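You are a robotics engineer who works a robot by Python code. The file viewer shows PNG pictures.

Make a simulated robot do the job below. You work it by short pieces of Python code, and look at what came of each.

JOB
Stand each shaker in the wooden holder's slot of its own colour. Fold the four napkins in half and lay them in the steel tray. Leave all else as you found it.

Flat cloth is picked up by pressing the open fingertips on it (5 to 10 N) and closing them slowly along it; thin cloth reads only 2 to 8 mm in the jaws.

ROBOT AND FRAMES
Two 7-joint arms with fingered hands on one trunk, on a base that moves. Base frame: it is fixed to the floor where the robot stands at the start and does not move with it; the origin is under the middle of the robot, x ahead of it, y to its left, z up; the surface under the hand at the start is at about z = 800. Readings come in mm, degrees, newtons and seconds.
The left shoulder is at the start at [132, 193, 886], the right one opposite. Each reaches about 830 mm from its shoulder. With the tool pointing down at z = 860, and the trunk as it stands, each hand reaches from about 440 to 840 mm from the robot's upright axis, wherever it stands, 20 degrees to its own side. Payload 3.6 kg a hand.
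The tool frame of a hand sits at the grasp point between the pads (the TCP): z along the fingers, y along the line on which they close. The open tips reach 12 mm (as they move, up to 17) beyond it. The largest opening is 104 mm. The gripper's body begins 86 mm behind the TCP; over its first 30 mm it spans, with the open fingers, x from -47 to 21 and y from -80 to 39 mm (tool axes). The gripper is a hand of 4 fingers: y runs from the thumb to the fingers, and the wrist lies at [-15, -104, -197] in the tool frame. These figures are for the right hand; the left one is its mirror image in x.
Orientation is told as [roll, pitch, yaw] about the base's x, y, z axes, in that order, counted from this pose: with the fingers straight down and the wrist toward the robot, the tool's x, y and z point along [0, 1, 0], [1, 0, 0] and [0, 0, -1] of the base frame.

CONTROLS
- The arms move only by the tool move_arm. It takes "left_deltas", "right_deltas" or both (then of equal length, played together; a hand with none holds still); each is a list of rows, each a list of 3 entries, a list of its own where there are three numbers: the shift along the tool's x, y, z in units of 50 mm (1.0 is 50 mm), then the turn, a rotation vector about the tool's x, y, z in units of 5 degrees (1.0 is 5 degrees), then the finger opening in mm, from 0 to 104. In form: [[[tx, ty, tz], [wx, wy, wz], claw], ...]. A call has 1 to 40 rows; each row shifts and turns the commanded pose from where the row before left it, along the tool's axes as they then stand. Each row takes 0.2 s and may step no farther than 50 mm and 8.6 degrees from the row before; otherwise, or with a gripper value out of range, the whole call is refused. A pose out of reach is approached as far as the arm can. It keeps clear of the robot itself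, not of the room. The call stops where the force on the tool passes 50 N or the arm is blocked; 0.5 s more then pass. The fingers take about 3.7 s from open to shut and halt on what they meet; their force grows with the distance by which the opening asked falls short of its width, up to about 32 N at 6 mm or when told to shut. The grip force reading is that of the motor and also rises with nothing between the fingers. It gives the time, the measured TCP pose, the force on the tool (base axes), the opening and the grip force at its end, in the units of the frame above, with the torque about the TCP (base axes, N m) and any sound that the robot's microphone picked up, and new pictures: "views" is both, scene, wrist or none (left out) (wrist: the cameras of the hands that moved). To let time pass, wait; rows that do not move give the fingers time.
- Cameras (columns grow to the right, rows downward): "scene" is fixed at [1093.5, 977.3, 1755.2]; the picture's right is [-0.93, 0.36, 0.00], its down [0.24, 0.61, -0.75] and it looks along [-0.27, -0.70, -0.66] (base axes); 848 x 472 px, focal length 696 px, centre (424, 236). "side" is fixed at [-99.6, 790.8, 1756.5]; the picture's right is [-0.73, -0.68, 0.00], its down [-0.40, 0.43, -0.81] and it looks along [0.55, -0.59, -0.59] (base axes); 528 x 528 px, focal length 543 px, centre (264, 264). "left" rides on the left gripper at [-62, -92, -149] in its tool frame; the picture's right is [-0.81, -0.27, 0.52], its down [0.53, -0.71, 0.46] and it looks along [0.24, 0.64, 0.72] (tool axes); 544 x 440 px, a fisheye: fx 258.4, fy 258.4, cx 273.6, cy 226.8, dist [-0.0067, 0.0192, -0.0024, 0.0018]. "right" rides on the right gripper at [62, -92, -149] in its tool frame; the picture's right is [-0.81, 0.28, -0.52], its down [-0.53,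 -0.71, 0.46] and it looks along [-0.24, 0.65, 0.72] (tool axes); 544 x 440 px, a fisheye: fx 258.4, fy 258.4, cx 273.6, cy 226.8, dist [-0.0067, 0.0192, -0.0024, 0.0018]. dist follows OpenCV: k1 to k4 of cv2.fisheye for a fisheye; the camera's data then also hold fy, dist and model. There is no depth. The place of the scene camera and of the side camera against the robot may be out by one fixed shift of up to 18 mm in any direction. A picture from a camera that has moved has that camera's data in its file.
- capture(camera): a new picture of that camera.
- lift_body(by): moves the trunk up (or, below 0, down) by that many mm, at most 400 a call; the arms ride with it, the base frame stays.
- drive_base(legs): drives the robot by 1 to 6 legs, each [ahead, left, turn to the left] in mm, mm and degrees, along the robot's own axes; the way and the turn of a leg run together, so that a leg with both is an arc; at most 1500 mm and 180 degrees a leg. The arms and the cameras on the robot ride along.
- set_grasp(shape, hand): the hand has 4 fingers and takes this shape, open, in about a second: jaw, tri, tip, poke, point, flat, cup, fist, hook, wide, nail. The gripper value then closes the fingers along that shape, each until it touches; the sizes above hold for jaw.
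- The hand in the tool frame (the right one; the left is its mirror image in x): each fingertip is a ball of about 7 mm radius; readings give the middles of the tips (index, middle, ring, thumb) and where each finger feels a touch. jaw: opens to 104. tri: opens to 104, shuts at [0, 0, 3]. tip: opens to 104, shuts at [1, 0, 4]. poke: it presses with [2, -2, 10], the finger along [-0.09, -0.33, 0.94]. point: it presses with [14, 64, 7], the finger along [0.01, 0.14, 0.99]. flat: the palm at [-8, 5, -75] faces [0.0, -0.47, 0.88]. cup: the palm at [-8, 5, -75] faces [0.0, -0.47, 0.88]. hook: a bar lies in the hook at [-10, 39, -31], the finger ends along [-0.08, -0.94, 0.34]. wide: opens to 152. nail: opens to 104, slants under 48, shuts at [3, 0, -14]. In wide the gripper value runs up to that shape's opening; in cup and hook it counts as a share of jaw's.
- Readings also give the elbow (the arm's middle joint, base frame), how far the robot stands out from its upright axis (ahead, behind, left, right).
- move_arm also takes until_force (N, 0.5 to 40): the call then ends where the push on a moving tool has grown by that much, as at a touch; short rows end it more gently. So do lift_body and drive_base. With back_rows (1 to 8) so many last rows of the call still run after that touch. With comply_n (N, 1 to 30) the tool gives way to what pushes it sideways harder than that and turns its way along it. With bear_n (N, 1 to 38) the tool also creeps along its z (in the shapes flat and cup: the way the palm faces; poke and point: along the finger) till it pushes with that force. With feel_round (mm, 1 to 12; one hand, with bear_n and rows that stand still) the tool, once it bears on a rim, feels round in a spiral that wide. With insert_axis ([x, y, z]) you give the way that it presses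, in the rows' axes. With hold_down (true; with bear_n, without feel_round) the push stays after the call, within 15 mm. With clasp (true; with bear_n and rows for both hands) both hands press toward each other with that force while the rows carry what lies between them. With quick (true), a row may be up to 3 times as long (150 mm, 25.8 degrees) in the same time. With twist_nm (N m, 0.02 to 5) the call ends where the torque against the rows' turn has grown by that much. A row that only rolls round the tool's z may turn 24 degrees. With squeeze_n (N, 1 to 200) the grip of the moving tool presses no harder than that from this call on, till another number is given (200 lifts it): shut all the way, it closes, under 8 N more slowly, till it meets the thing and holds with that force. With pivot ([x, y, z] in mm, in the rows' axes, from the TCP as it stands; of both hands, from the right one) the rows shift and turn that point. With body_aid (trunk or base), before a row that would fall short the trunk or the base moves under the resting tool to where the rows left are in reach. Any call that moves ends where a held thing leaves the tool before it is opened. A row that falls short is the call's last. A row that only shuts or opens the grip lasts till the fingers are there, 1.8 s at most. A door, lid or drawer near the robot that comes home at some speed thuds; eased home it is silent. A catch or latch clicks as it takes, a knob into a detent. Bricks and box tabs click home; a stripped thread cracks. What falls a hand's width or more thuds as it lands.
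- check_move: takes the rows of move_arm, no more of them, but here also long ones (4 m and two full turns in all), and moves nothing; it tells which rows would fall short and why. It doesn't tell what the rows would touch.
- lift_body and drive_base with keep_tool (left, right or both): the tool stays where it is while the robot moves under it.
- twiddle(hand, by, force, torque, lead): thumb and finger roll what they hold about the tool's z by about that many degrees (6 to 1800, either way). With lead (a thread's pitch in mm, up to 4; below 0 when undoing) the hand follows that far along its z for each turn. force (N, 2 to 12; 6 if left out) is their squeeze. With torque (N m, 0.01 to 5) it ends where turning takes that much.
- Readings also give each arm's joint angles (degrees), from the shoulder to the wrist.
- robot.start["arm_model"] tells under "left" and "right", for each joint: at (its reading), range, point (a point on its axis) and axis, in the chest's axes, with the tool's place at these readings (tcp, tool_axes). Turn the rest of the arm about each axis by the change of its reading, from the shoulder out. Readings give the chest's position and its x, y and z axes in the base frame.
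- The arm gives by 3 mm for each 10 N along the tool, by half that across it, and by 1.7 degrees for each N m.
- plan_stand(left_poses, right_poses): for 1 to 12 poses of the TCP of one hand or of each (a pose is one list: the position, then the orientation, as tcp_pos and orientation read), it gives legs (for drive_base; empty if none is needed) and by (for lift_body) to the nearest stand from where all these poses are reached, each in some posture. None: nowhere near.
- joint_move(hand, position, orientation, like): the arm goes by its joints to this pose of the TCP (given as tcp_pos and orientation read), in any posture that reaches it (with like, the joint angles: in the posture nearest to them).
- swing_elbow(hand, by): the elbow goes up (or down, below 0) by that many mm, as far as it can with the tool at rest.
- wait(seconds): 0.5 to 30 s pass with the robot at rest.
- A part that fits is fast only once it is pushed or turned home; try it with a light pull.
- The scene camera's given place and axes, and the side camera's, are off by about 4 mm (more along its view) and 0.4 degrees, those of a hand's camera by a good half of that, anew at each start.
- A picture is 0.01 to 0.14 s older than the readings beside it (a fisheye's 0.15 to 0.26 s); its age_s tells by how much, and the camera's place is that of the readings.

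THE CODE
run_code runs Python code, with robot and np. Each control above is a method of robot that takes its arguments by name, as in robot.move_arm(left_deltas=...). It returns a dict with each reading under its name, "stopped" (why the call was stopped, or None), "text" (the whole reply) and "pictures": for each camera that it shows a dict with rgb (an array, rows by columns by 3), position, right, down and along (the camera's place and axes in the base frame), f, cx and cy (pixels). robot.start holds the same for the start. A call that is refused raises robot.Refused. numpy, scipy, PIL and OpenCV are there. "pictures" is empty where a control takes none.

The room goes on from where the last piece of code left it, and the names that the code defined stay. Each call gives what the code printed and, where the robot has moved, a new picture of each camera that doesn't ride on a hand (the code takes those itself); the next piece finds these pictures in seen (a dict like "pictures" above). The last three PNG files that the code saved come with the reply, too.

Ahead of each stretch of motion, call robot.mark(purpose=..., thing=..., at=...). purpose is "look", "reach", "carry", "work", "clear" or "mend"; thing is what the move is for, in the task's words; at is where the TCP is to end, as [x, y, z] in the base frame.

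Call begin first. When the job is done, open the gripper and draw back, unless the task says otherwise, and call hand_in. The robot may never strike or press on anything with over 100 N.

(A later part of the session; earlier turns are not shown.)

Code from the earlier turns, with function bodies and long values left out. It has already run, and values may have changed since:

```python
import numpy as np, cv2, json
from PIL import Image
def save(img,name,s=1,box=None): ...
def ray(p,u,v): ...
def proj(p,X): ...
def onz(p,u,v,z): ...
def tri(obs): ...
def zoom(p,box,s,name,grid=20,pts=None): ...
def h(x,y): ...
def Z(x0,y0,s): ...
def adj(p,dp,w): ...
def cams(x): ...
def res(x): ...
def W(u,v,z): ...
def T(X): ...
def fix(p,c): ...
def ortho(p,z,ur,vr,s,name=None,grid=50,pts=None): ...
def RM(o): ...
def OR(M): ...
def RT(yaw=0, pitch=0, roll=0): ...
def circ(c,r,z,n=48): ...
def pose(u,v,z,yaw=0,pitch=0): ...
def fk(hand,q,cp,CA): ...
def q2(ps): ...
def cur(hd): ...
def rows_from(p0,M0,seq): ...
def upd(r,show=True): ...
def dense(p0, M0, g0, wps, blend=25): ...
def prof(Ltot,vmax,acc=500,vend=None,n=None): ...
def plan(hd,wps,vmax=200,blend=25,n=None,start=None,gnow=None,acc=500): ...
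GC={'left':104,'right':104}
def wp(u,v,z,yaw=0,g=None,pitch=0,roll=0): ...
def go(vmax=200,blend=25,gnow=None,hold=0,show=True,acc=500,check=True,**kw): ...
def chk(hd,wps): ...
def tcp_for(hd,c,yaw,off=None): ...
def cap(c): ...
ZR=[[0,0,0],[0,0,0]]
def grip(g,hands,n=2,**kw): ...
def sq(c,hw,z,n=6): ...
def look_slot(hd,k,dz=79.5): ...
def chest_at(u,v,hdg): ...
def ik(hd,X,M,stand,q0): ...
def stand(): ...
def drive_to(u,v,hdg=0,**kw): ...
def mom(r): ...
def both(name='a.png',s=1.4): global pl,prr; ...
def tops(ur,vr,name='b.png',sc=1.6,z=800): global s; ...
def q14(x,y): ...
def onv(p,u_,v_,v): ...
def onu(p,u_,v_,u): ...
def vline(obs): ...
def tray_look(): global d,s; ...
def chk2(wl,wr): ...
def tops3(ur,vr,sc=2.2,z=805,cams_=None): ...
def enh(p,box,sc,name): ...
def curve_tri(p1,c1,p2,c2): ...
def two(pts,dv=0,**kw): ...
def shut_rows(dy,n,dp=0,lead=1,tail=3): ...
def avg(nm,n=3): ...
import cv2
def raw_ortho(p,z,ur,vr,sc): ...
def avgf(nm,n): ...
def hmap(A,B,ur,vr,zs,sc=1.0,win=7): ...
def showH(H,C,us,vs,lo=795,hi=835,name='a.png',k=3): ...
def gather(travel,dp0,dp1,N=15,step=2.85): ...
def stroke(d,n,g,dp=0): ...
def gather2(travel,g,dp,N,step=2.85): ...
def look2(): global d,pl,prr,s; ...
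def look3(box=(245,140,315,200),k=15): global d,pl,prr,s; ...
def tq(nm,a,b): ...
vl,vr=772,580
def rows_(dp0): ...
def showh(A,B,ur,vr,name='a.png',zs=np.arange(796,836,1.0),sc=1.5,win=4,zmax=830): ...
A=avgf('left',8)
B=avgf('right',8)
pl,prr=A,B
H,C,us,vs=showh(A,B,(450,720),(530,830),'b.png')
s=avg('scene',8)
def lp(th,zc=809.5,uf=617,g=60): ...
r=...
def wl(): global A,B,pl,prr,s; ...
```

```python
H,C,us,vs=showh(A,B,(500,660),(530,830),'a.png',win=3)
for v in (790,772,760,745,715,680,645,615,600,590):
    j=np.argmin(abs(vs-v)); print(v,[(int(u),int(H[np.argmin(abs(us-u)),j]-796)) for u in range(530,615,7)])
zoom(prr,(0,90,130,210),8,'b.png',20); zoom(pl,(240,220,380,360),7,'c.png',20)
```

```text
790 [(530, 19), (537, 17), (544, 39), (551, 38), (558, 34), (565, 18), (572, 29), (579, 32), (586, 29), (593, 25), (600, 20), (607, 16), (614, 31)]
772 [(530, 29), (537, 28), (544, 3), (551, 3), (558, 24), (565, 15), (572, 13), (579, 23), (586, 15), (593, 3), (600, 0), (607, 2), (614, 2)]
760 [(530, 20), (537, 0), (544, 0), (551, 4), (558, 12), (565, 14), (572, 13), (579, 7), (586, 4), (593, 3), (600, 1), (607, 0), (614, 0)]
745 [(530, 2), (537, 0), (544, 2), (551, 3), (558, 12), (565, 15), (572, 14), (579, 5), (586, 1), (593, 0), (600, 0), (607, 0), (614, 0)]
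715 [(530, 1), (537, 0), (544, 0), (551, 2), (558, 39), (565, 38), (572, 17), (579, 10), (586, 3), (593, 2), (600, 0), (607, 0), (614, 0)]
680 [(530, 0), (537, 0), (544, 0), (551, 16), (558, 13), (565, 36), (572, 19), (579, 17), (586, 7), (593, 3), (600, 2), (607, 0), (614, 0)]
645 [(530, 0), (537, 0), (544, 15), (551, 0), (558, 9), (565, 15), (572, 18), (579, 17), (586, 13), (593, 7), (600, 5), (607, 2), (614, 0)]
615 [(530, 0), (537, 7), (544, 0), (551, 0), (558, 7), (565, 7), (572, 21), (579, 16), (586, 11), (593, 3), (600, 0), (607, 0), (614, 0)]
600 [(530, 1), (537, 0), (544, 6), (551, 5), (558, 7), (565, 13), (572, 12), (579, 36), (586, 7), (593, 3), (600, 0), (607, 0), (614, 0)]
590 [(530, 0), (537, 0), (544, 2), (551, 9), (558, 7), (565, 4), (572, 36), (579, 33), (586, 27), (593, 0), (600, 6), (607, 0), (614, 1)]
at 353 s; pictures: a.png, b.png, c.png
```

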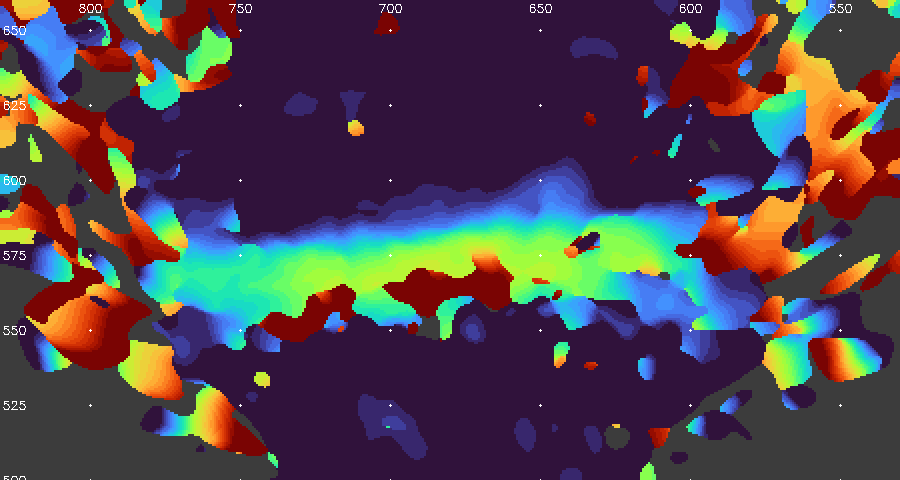

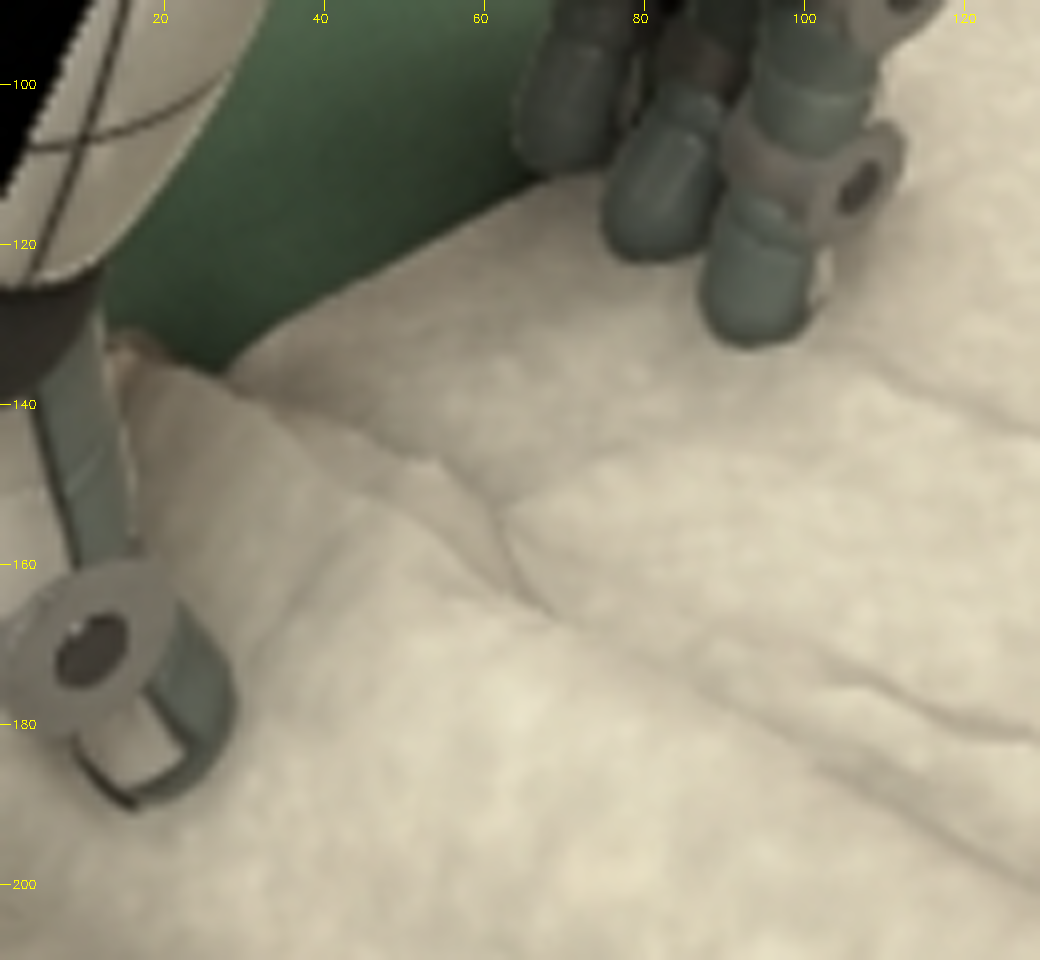

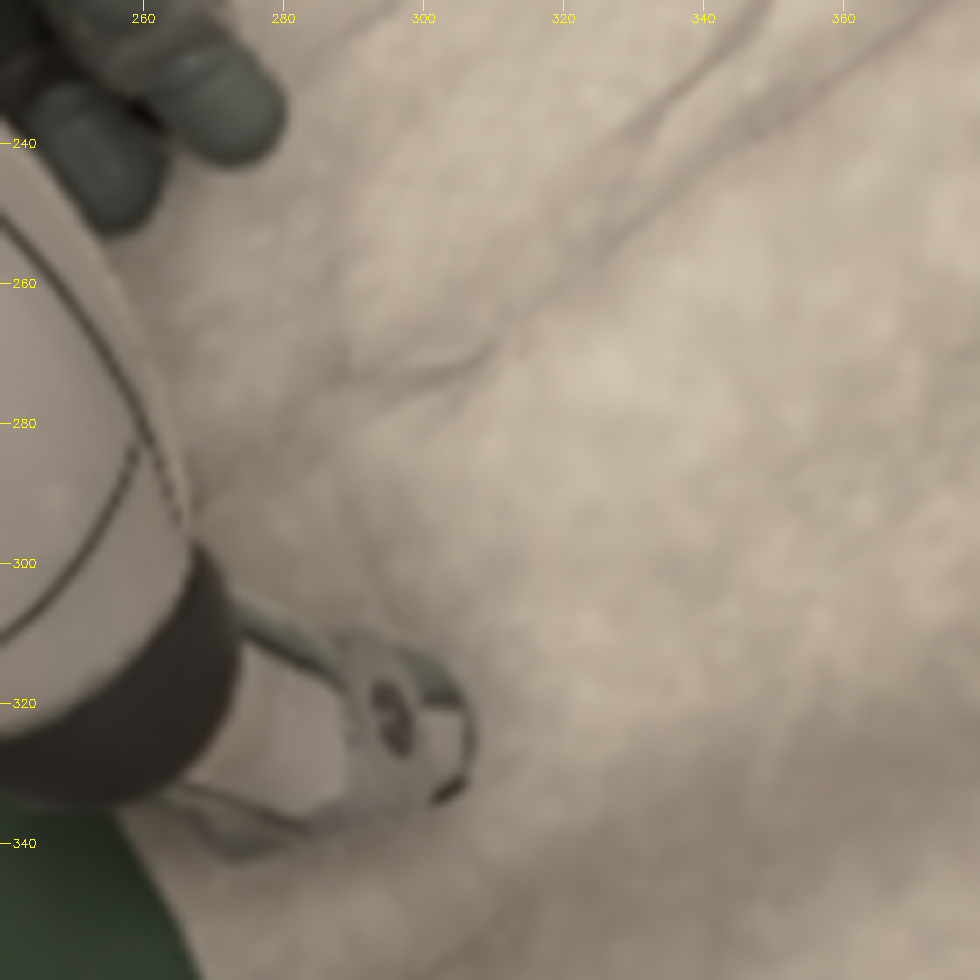

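```python
robot.mark(purpose='work',thing='white napkin',at=W(552,vl,814).tolist())
def R_(dy,dz,dp,g): return [[0,dy/50,dz/50],[dp/5,0,0],g]
ll=[R_(0,-0.5,1.25,60)]*2+[R_(-3,0,0,60)]*9+[R_(0,0,0,60)]
rr=[R_(0,0.3,-1.5,28)]*2+[R_(-5.5,0,0,28)]*4+[R_(0,0,3,28)]*2+[R_(-5,0,0,28)]*3+[R_(0,0,0,28)]
r=upd(robot.move_arm(left_deltas=ll,right_deltas=rr,bear_n=2.5)); mom(r)
wl()
```

```text
t 356.4 stopped: None
  left T [552.3 771.9 813.6] rpy [ 0.   2.6 -0.1] w 50.9 gf 0.1 F [-1.2 -0.6  3. ] q [118, 44, -85, 130, 51, -91, 85] el [ 409.2 1071.5 1000. ]
  right T [550.7 579.5 813.3] rpy [-0.1  3.  -0.1] w 19.9 gf 2.1 F [-0.1  0.3 -0.2] q [115, 47, -82, 131, -129, 91, -98] el [395.4 283.1 992. ]
   left Fz 3.0 Mu,Mv [0.097, 0.027] touch None tips [[-6.3, 33.5, 4.3], [10.8, 34.5, 4.1], [27.9, 34.5, 0.1], [-1.0, -35.2, 2.2]]
   right Fz -0.2 Mu,Mv [-0.043, -0.027] touch None tips [[6.3, 14.4, 3.0], [-11.2, 14.5, 2.7], [-27.2, 13.1, 0.5], [0.8, -12.5, 1.7]]
at 357 s; pictures: scene, side, a.png, b.png, c.png
```

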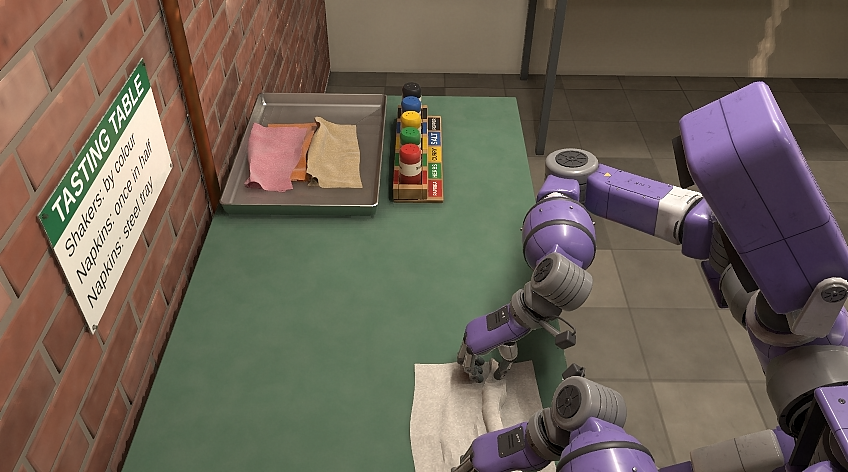

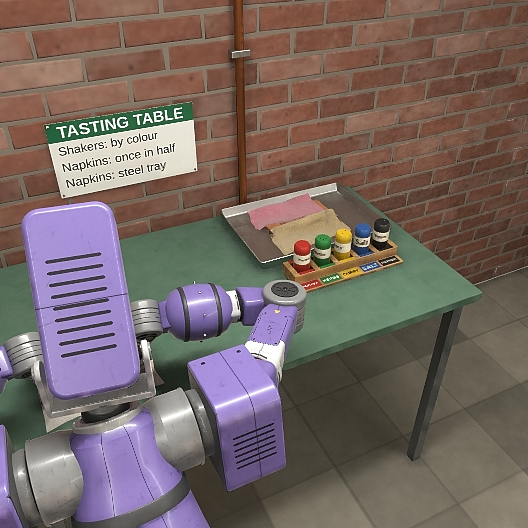

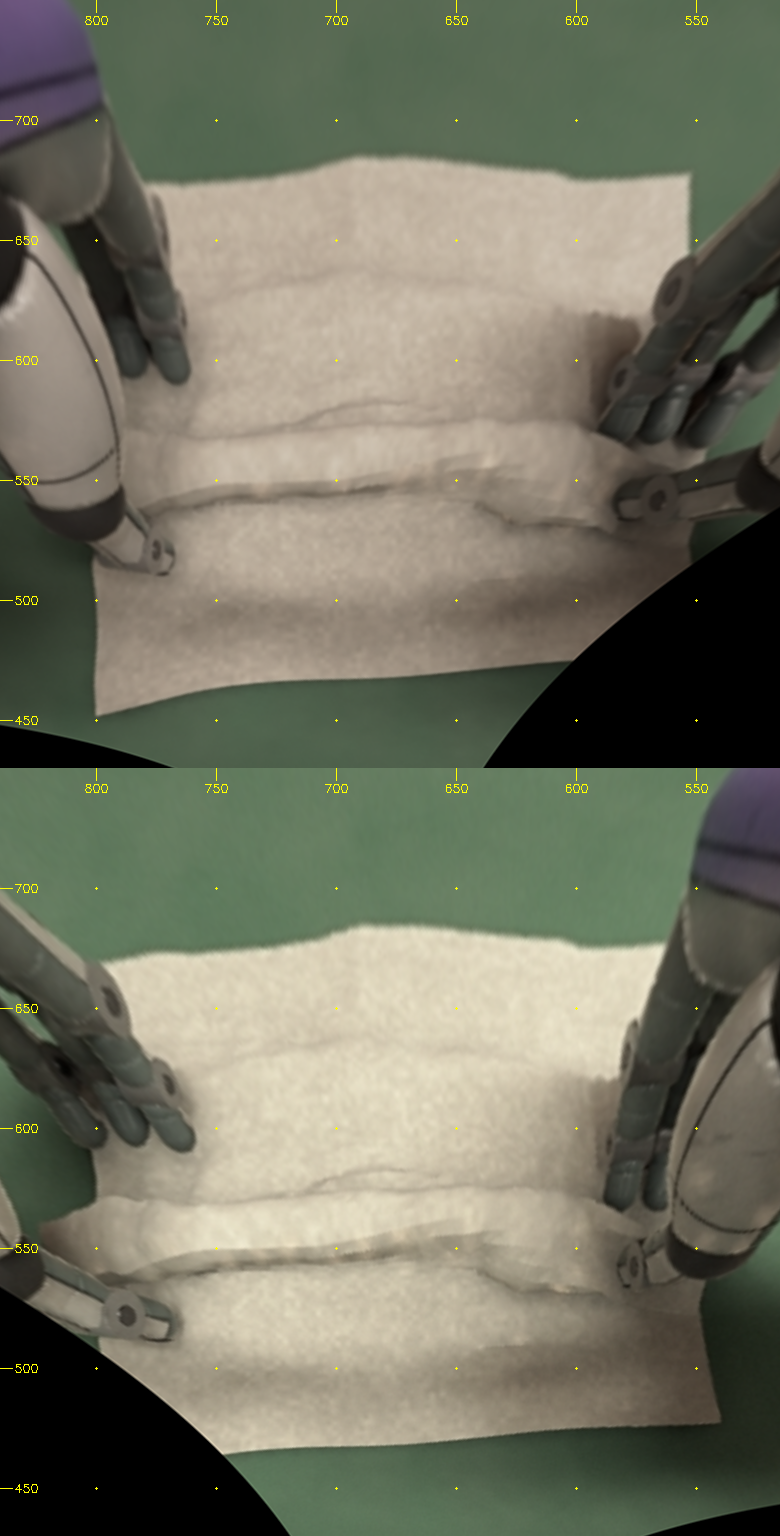

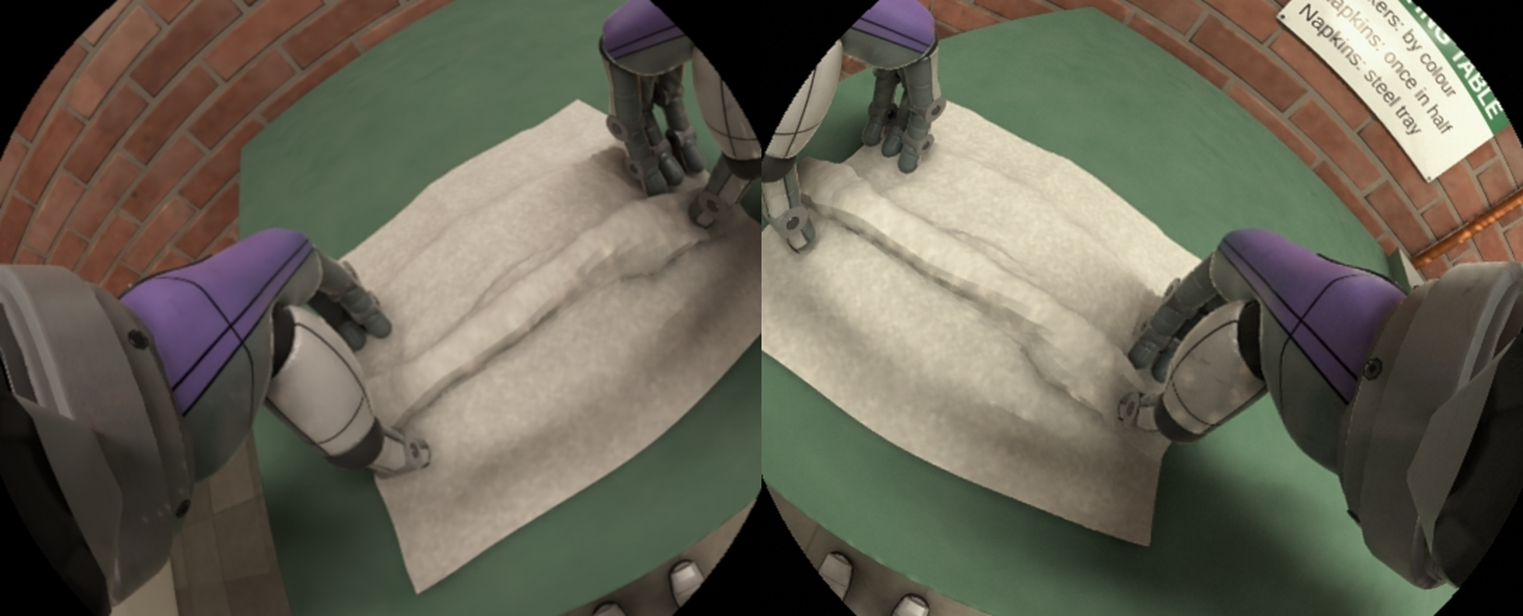

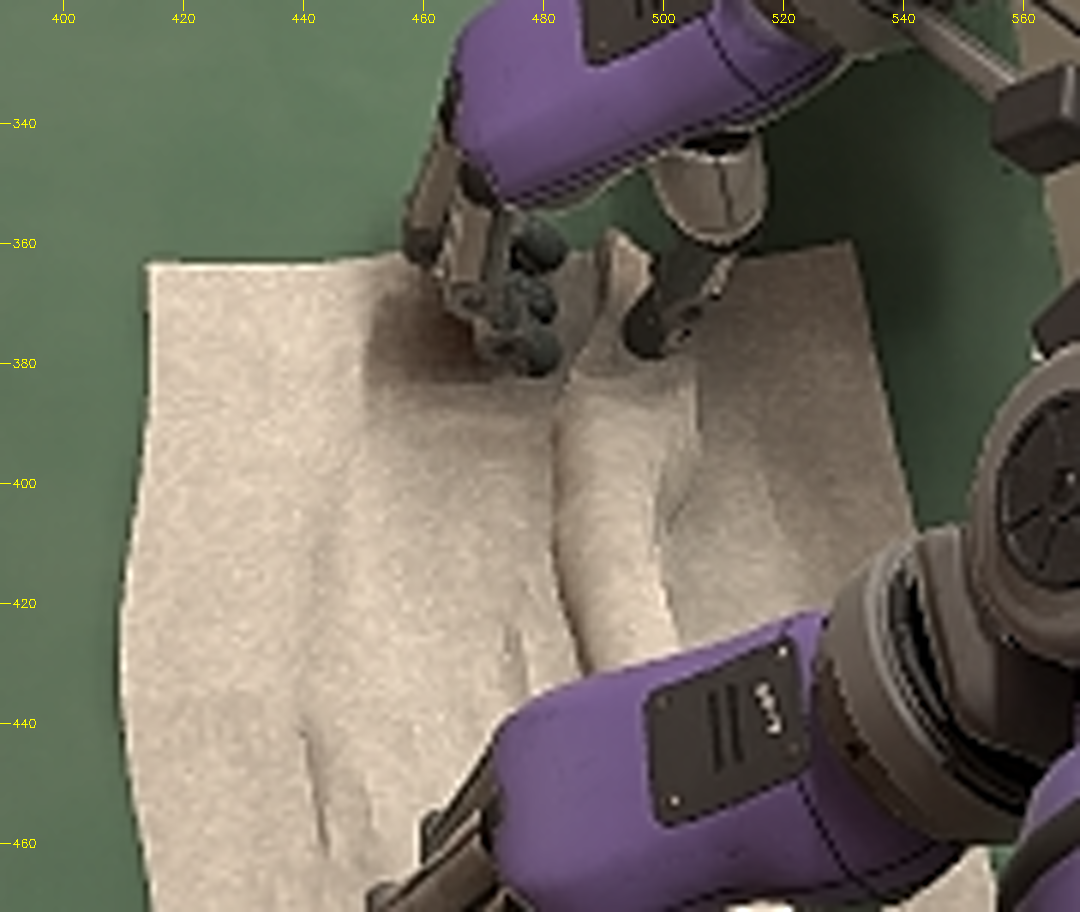

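```python
robot.mark(purpose='mend',thing='white napkin',at=W(563,vr,816).tolist())
GC['right']=22
rr,_=plan('right',[wp(551,vr,836,0,28,1),wp(556,vr,838,0,55,-1),wp(563,vr,834,0,84,-3.5),wp(563.5,vr,817.5,0,92,-3.5)],vmax=22,blend=4)
print(len(rr),[round(x[2]) for x in rr])
ll=[R_(0,-0.3,-0.6,0)]+[ZR+[0]]*(len(rr)-1)
c=robot.check_move(right_deltas=rr); print(c['text'][:200])
```

```text
15 [23, 24, 25, 26, 28, 35, 45, 56, 65, 74, 83, 86, 88, 90, 92]
every row is in reach
right fingertips at the last pose, as now bent (base frame): [[752.0, 337.0, 815.0], [746.0, 321.0, 814.0], [736.0, 307.0, 818.0], [721.0, 342.0, 813.0]]
at 357 s; pictures: scene, side
```

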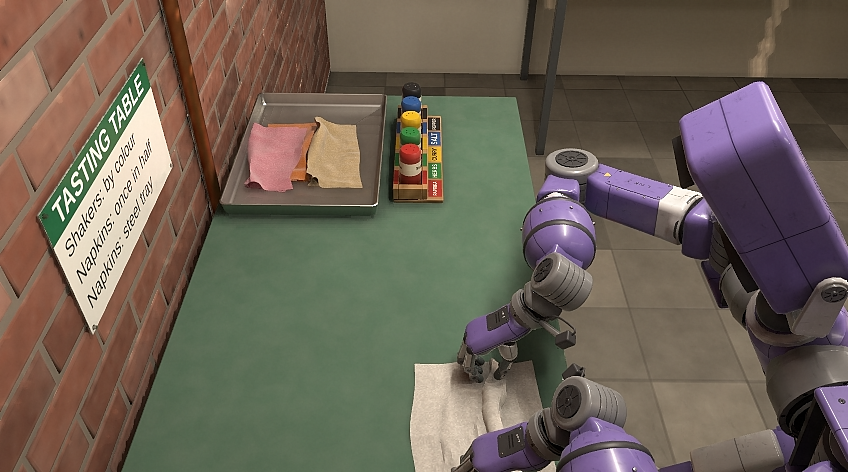

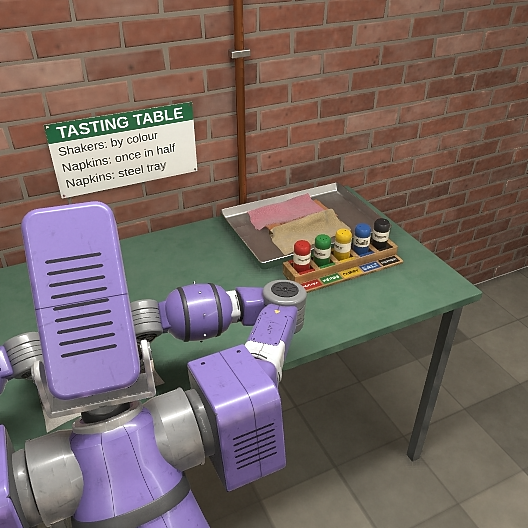

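```python
robot.mark(purpose='mend',thing='white napkin',at=W(563,vr,817).tolist())
rr,_=plan('right',[wp(551,vr,836,0,28,1),wp(556,vr,838,0,55,-1),wp(563,vr,834,0,84,-3.5),wp(563.5,vr,817.5,0,92,-3.5)],vmax=22,blend=4,n=17)
ll=[R_(0,-0.3,-0.6,0)]+[ZR+[0]]*(len(rr)-1)
r=upd(robot.move_arm(left_deltas=ll,right_deltas=rr,squeeze_n=30)); GC['left']=0; GC['right']=92; mom(r)
wl()
```

```text
t 360.8 stopped: None
  left T [552.9 772.2 813.5] rpy [ 0.   2.1 -0.1] w 0.0 gf 30.4 F [ 0.9 -0.4  1.2] q [118, 44, -85, 131, 50, -91, 85] el [ 408.9 1072.4  999. ]
  right T [563.9 580.3 816.8] rpy [-0.1 -3.5 -0.1] w 93.7 gf 0.0 F [ 0.   0.2 -0.2] q [114, 47, -83, 133, -137, 90, -97] el [393.9 281.5 988. ]
   left Fz 1.2 Mu,Mv [0.047, 0.072] touch None tips [[-6.8, 3.0, 4.5], [13.3, 4.3, 2.8], [27.9, -0.7, 0.0], [3.0, -4.7, 3.4]]
   right Fz -0.2 Mu,Mv [-0.041, -0.005] touch None tips [[6.2, 52.3, 3.1], [-10.9, 53.0, 4.2], [-27.9, 53.7, 1.2], [0.0, -53.8, 3.1]]
at 361 s; pictures: scene, side, a.png, b.png, c.png
```

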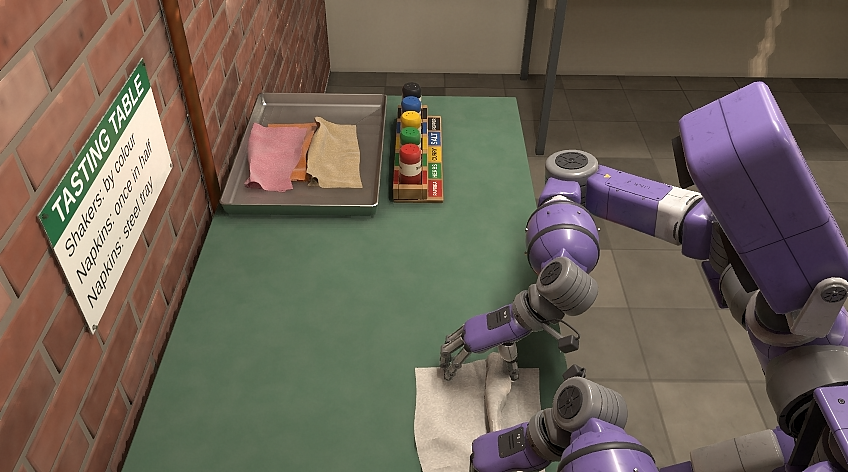

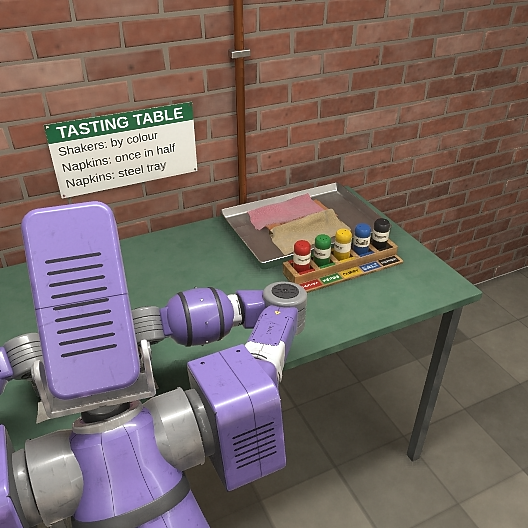

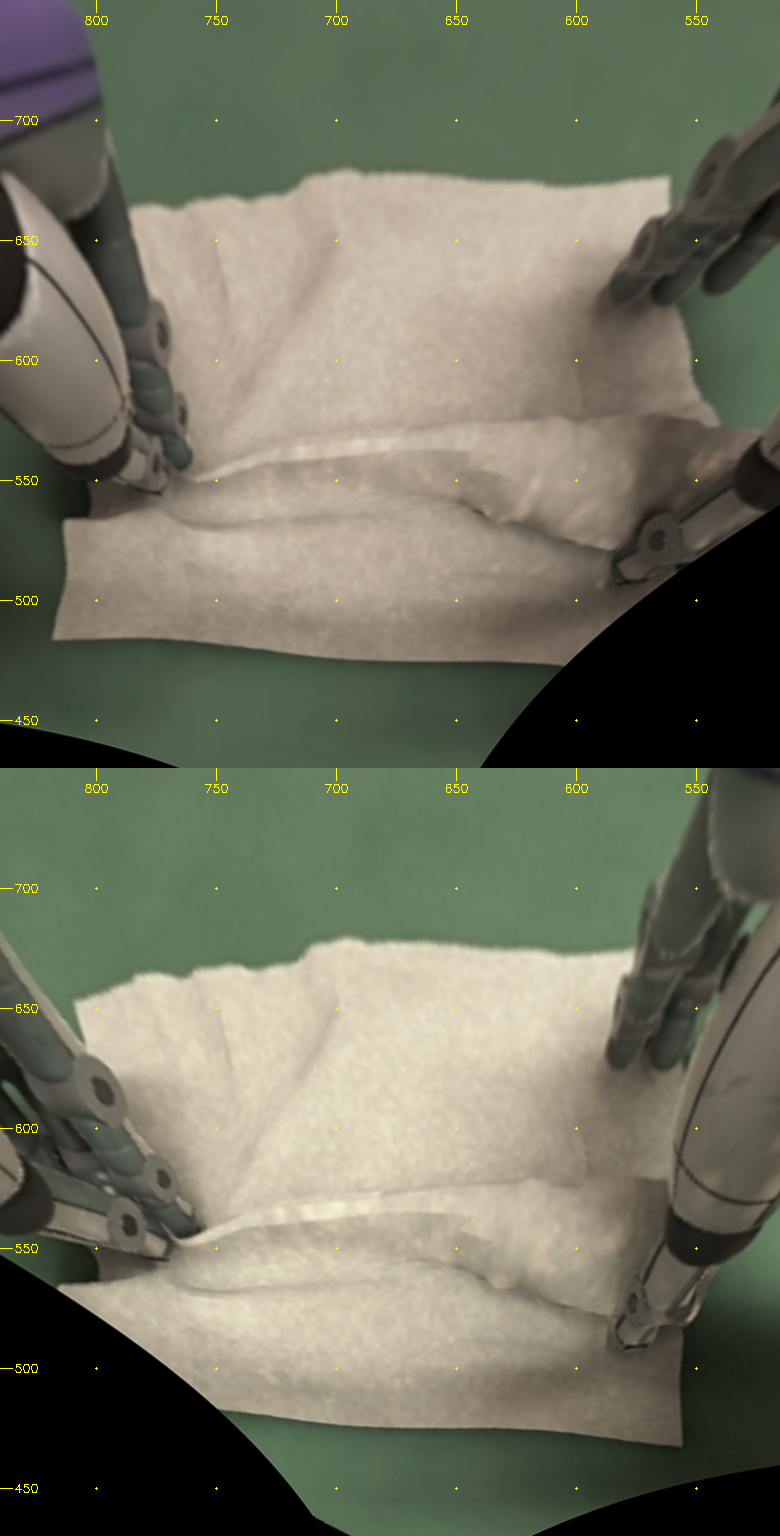

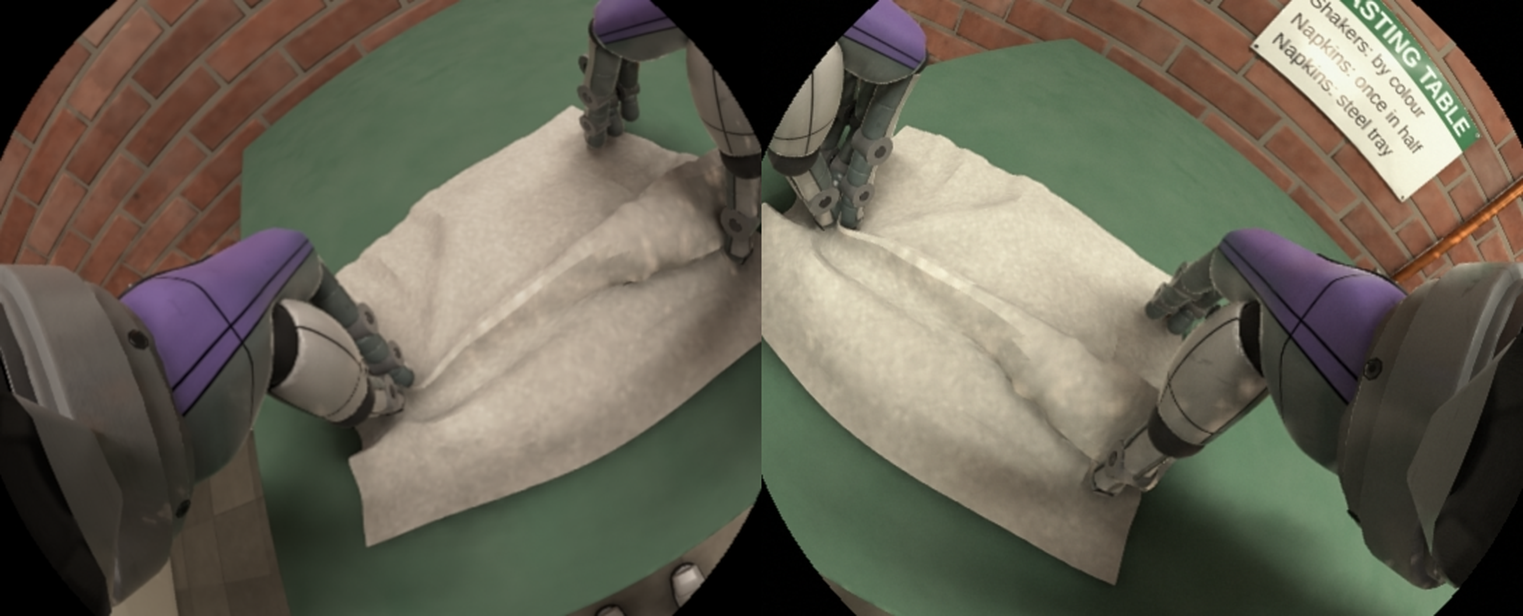

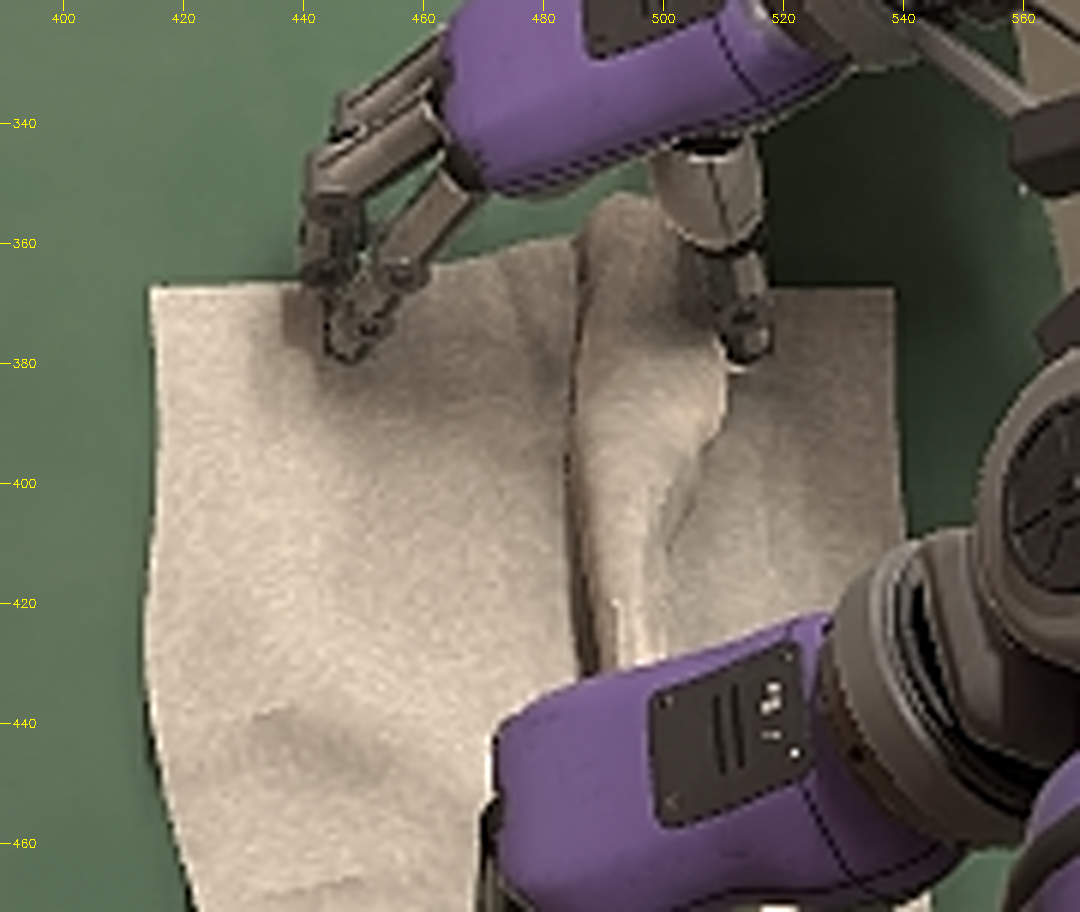

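```python
robot.mark(purpose='work',thing='white napkin',at=W(553,vl,845).tolist())
r=go(left=[wp(553,vl,846,0,0,0)],vmax=50,hold=1); mom(r)
wl()
```

```text
t 362.0 stopped: None
  left T [552.8 772.3 846.5] rpy [-0.1  0.   0.2] w 0.0 gf 29.8 F [ 0.5 -0.5  0. ] q [121, 44, -82, 132, 53, -94, 85] el [ 409.8 1072.8 1013. ]
  right T [563.9 580.3 817. ] rpy [-0.1 -3.5 -0.1] w 93.7 gf 0.1 F [-0.   0.3  0.1] q [115, 47, -83, 133, -137, 90, -97] el [393.9 281.5 988. ]
   left Fz 0.0 Mu,Mv [0.057, 0.076] touch None tips [[-6.8, 3.0, 4.5], [14.0, 3.8, 4.7], [27.9, -0.7, 0.0], [3.7, -3.9, 2.4]]
   right Fz 0.1 Mu,Mv [-0.039, 0.017] touch None tips [[6.2, 52.3, 3.1], [-10.9, 53.0, 4.2], [-27.9, 53.7, 1.2], [0.0, -53.8, 3.1]]
at 362 s; pictures: scene, side, a.png, b.png, c.png
```

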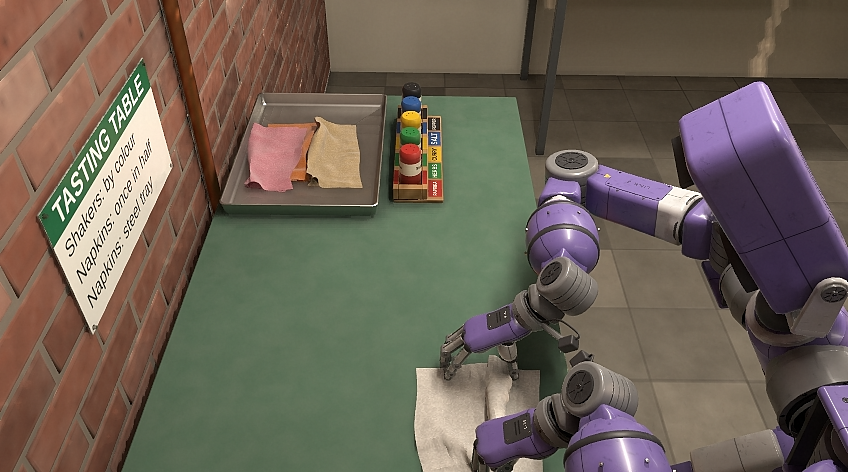

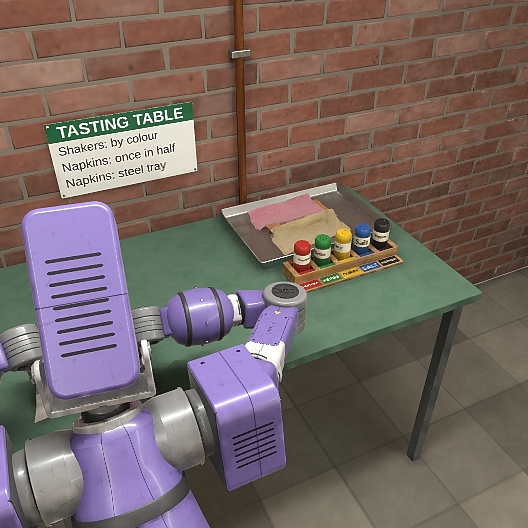

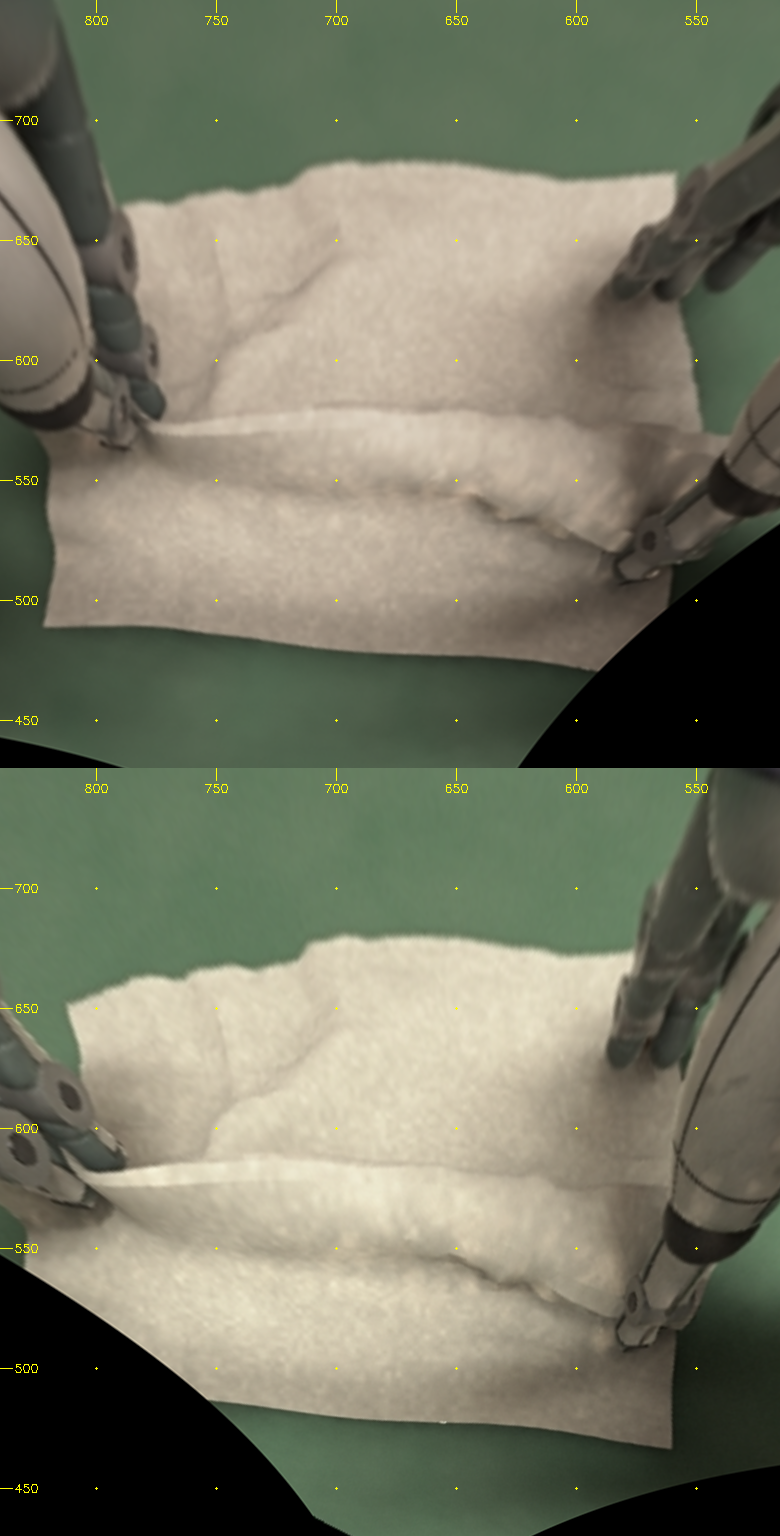

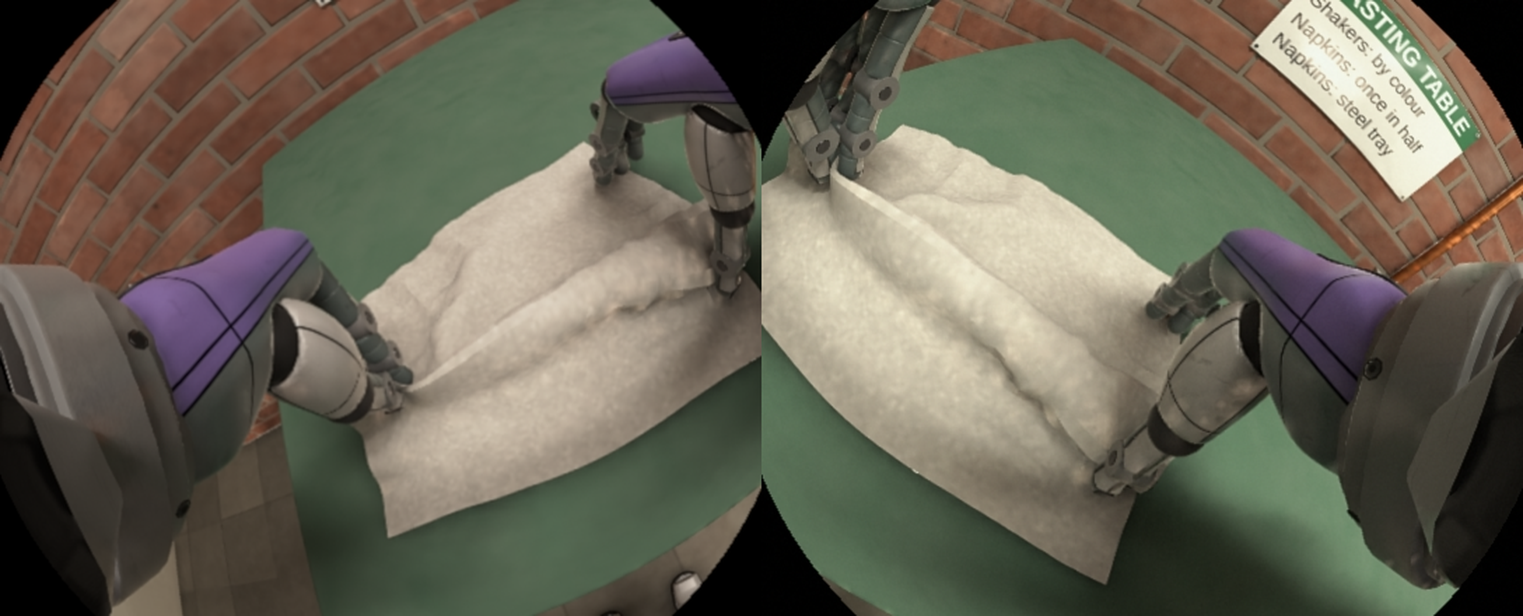

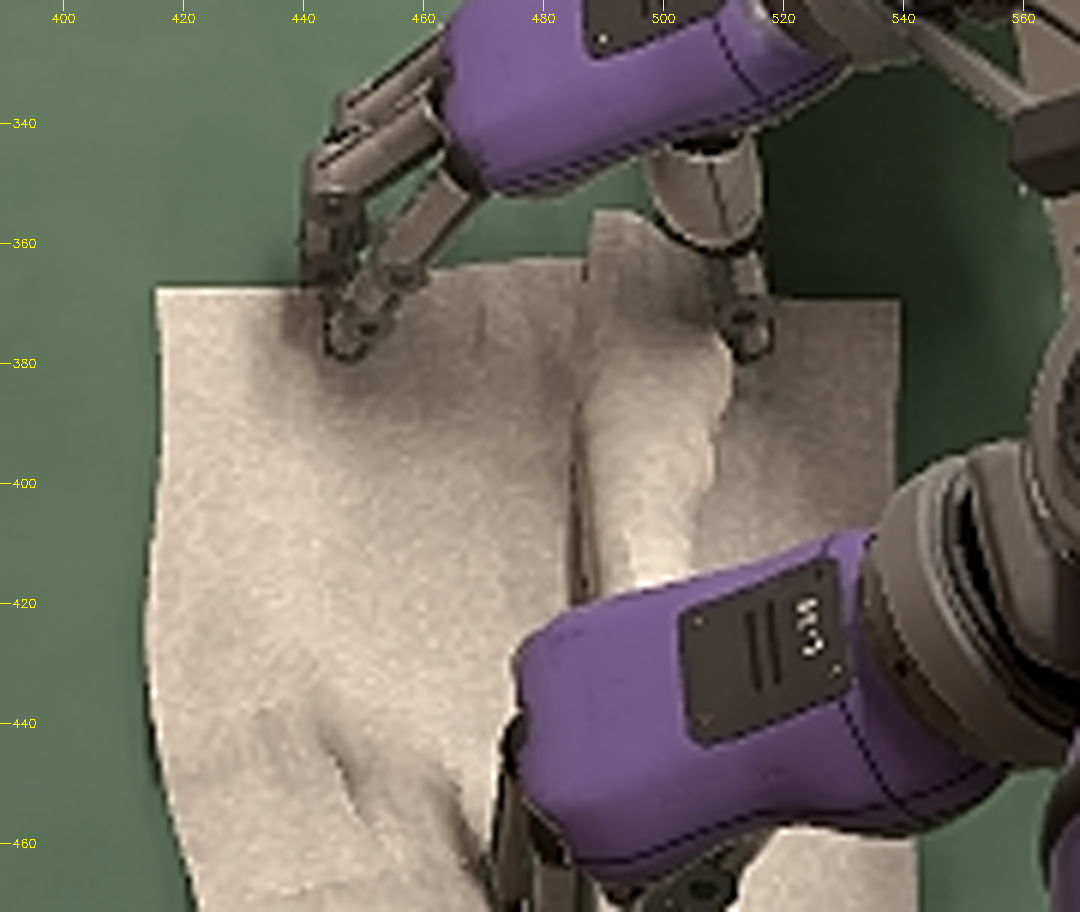

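```python
robot.mark(purpose='reach',thing='white napkin',at=W(553,vr,818).tolist())
p0,M0=cur('right')
seq=[]
for i in range(1,10): seq.append((W(563.9-24.5*i/9,vr+3*i/9,817+0.5*i/9),RT(0,-3.5+3.5*min(1,i/6),0),0))
for i in range(1,9): seq.append((W(539.4+13.6*i/8,vr+3,817.5),RT(0,0,0),0))
rr=rows_from(p0,M0,seq)+[ZR+[0]]*2
r=upd(robot.move_arm(right_deltas=rr)); GC['right']=0; vr=583; mom(r)
wl()
```

```text
t 366.3 stopped: None
  left T [553.  772.4 846.2] rpy [-0.1  0.   0.2] w 0.0 gf 29.7 F [ 0.7 -0.7 -0.1] q [121, 44, -82, 132, 53, -94, 85] el [ 409.8 1072.8 1013. ]
  right T [553.3 582.2 817.8] rpy [ 0.4 -0.2  0.3] w 0.0 gf 30.0 F [-0.2  0.2  0.1] q [115, 47, -81, 133, -132, 91, -97] el [394.8 281.8 990. ]
   left Fz -0.1 Mu,Mv [0.068, 0.101] touch None tips [[-6.8, 3.0, 4.5], [14.0, 3.8, 4.7], [27.9, -0.7, 0.0], [3.7, -3.9, 2.4]]
   right Fz 0.1 Mu,Mv [-0.019, -0.061] touch None tips [[5.0, 2.6, 3.6], [-7.6, 2.0, 5.0], [-27.4, -0.5, 0.1], [1.1, -10.1, 4.0]]
at 367 s; pictures: scene, side, a.png, b.png, c.png
```

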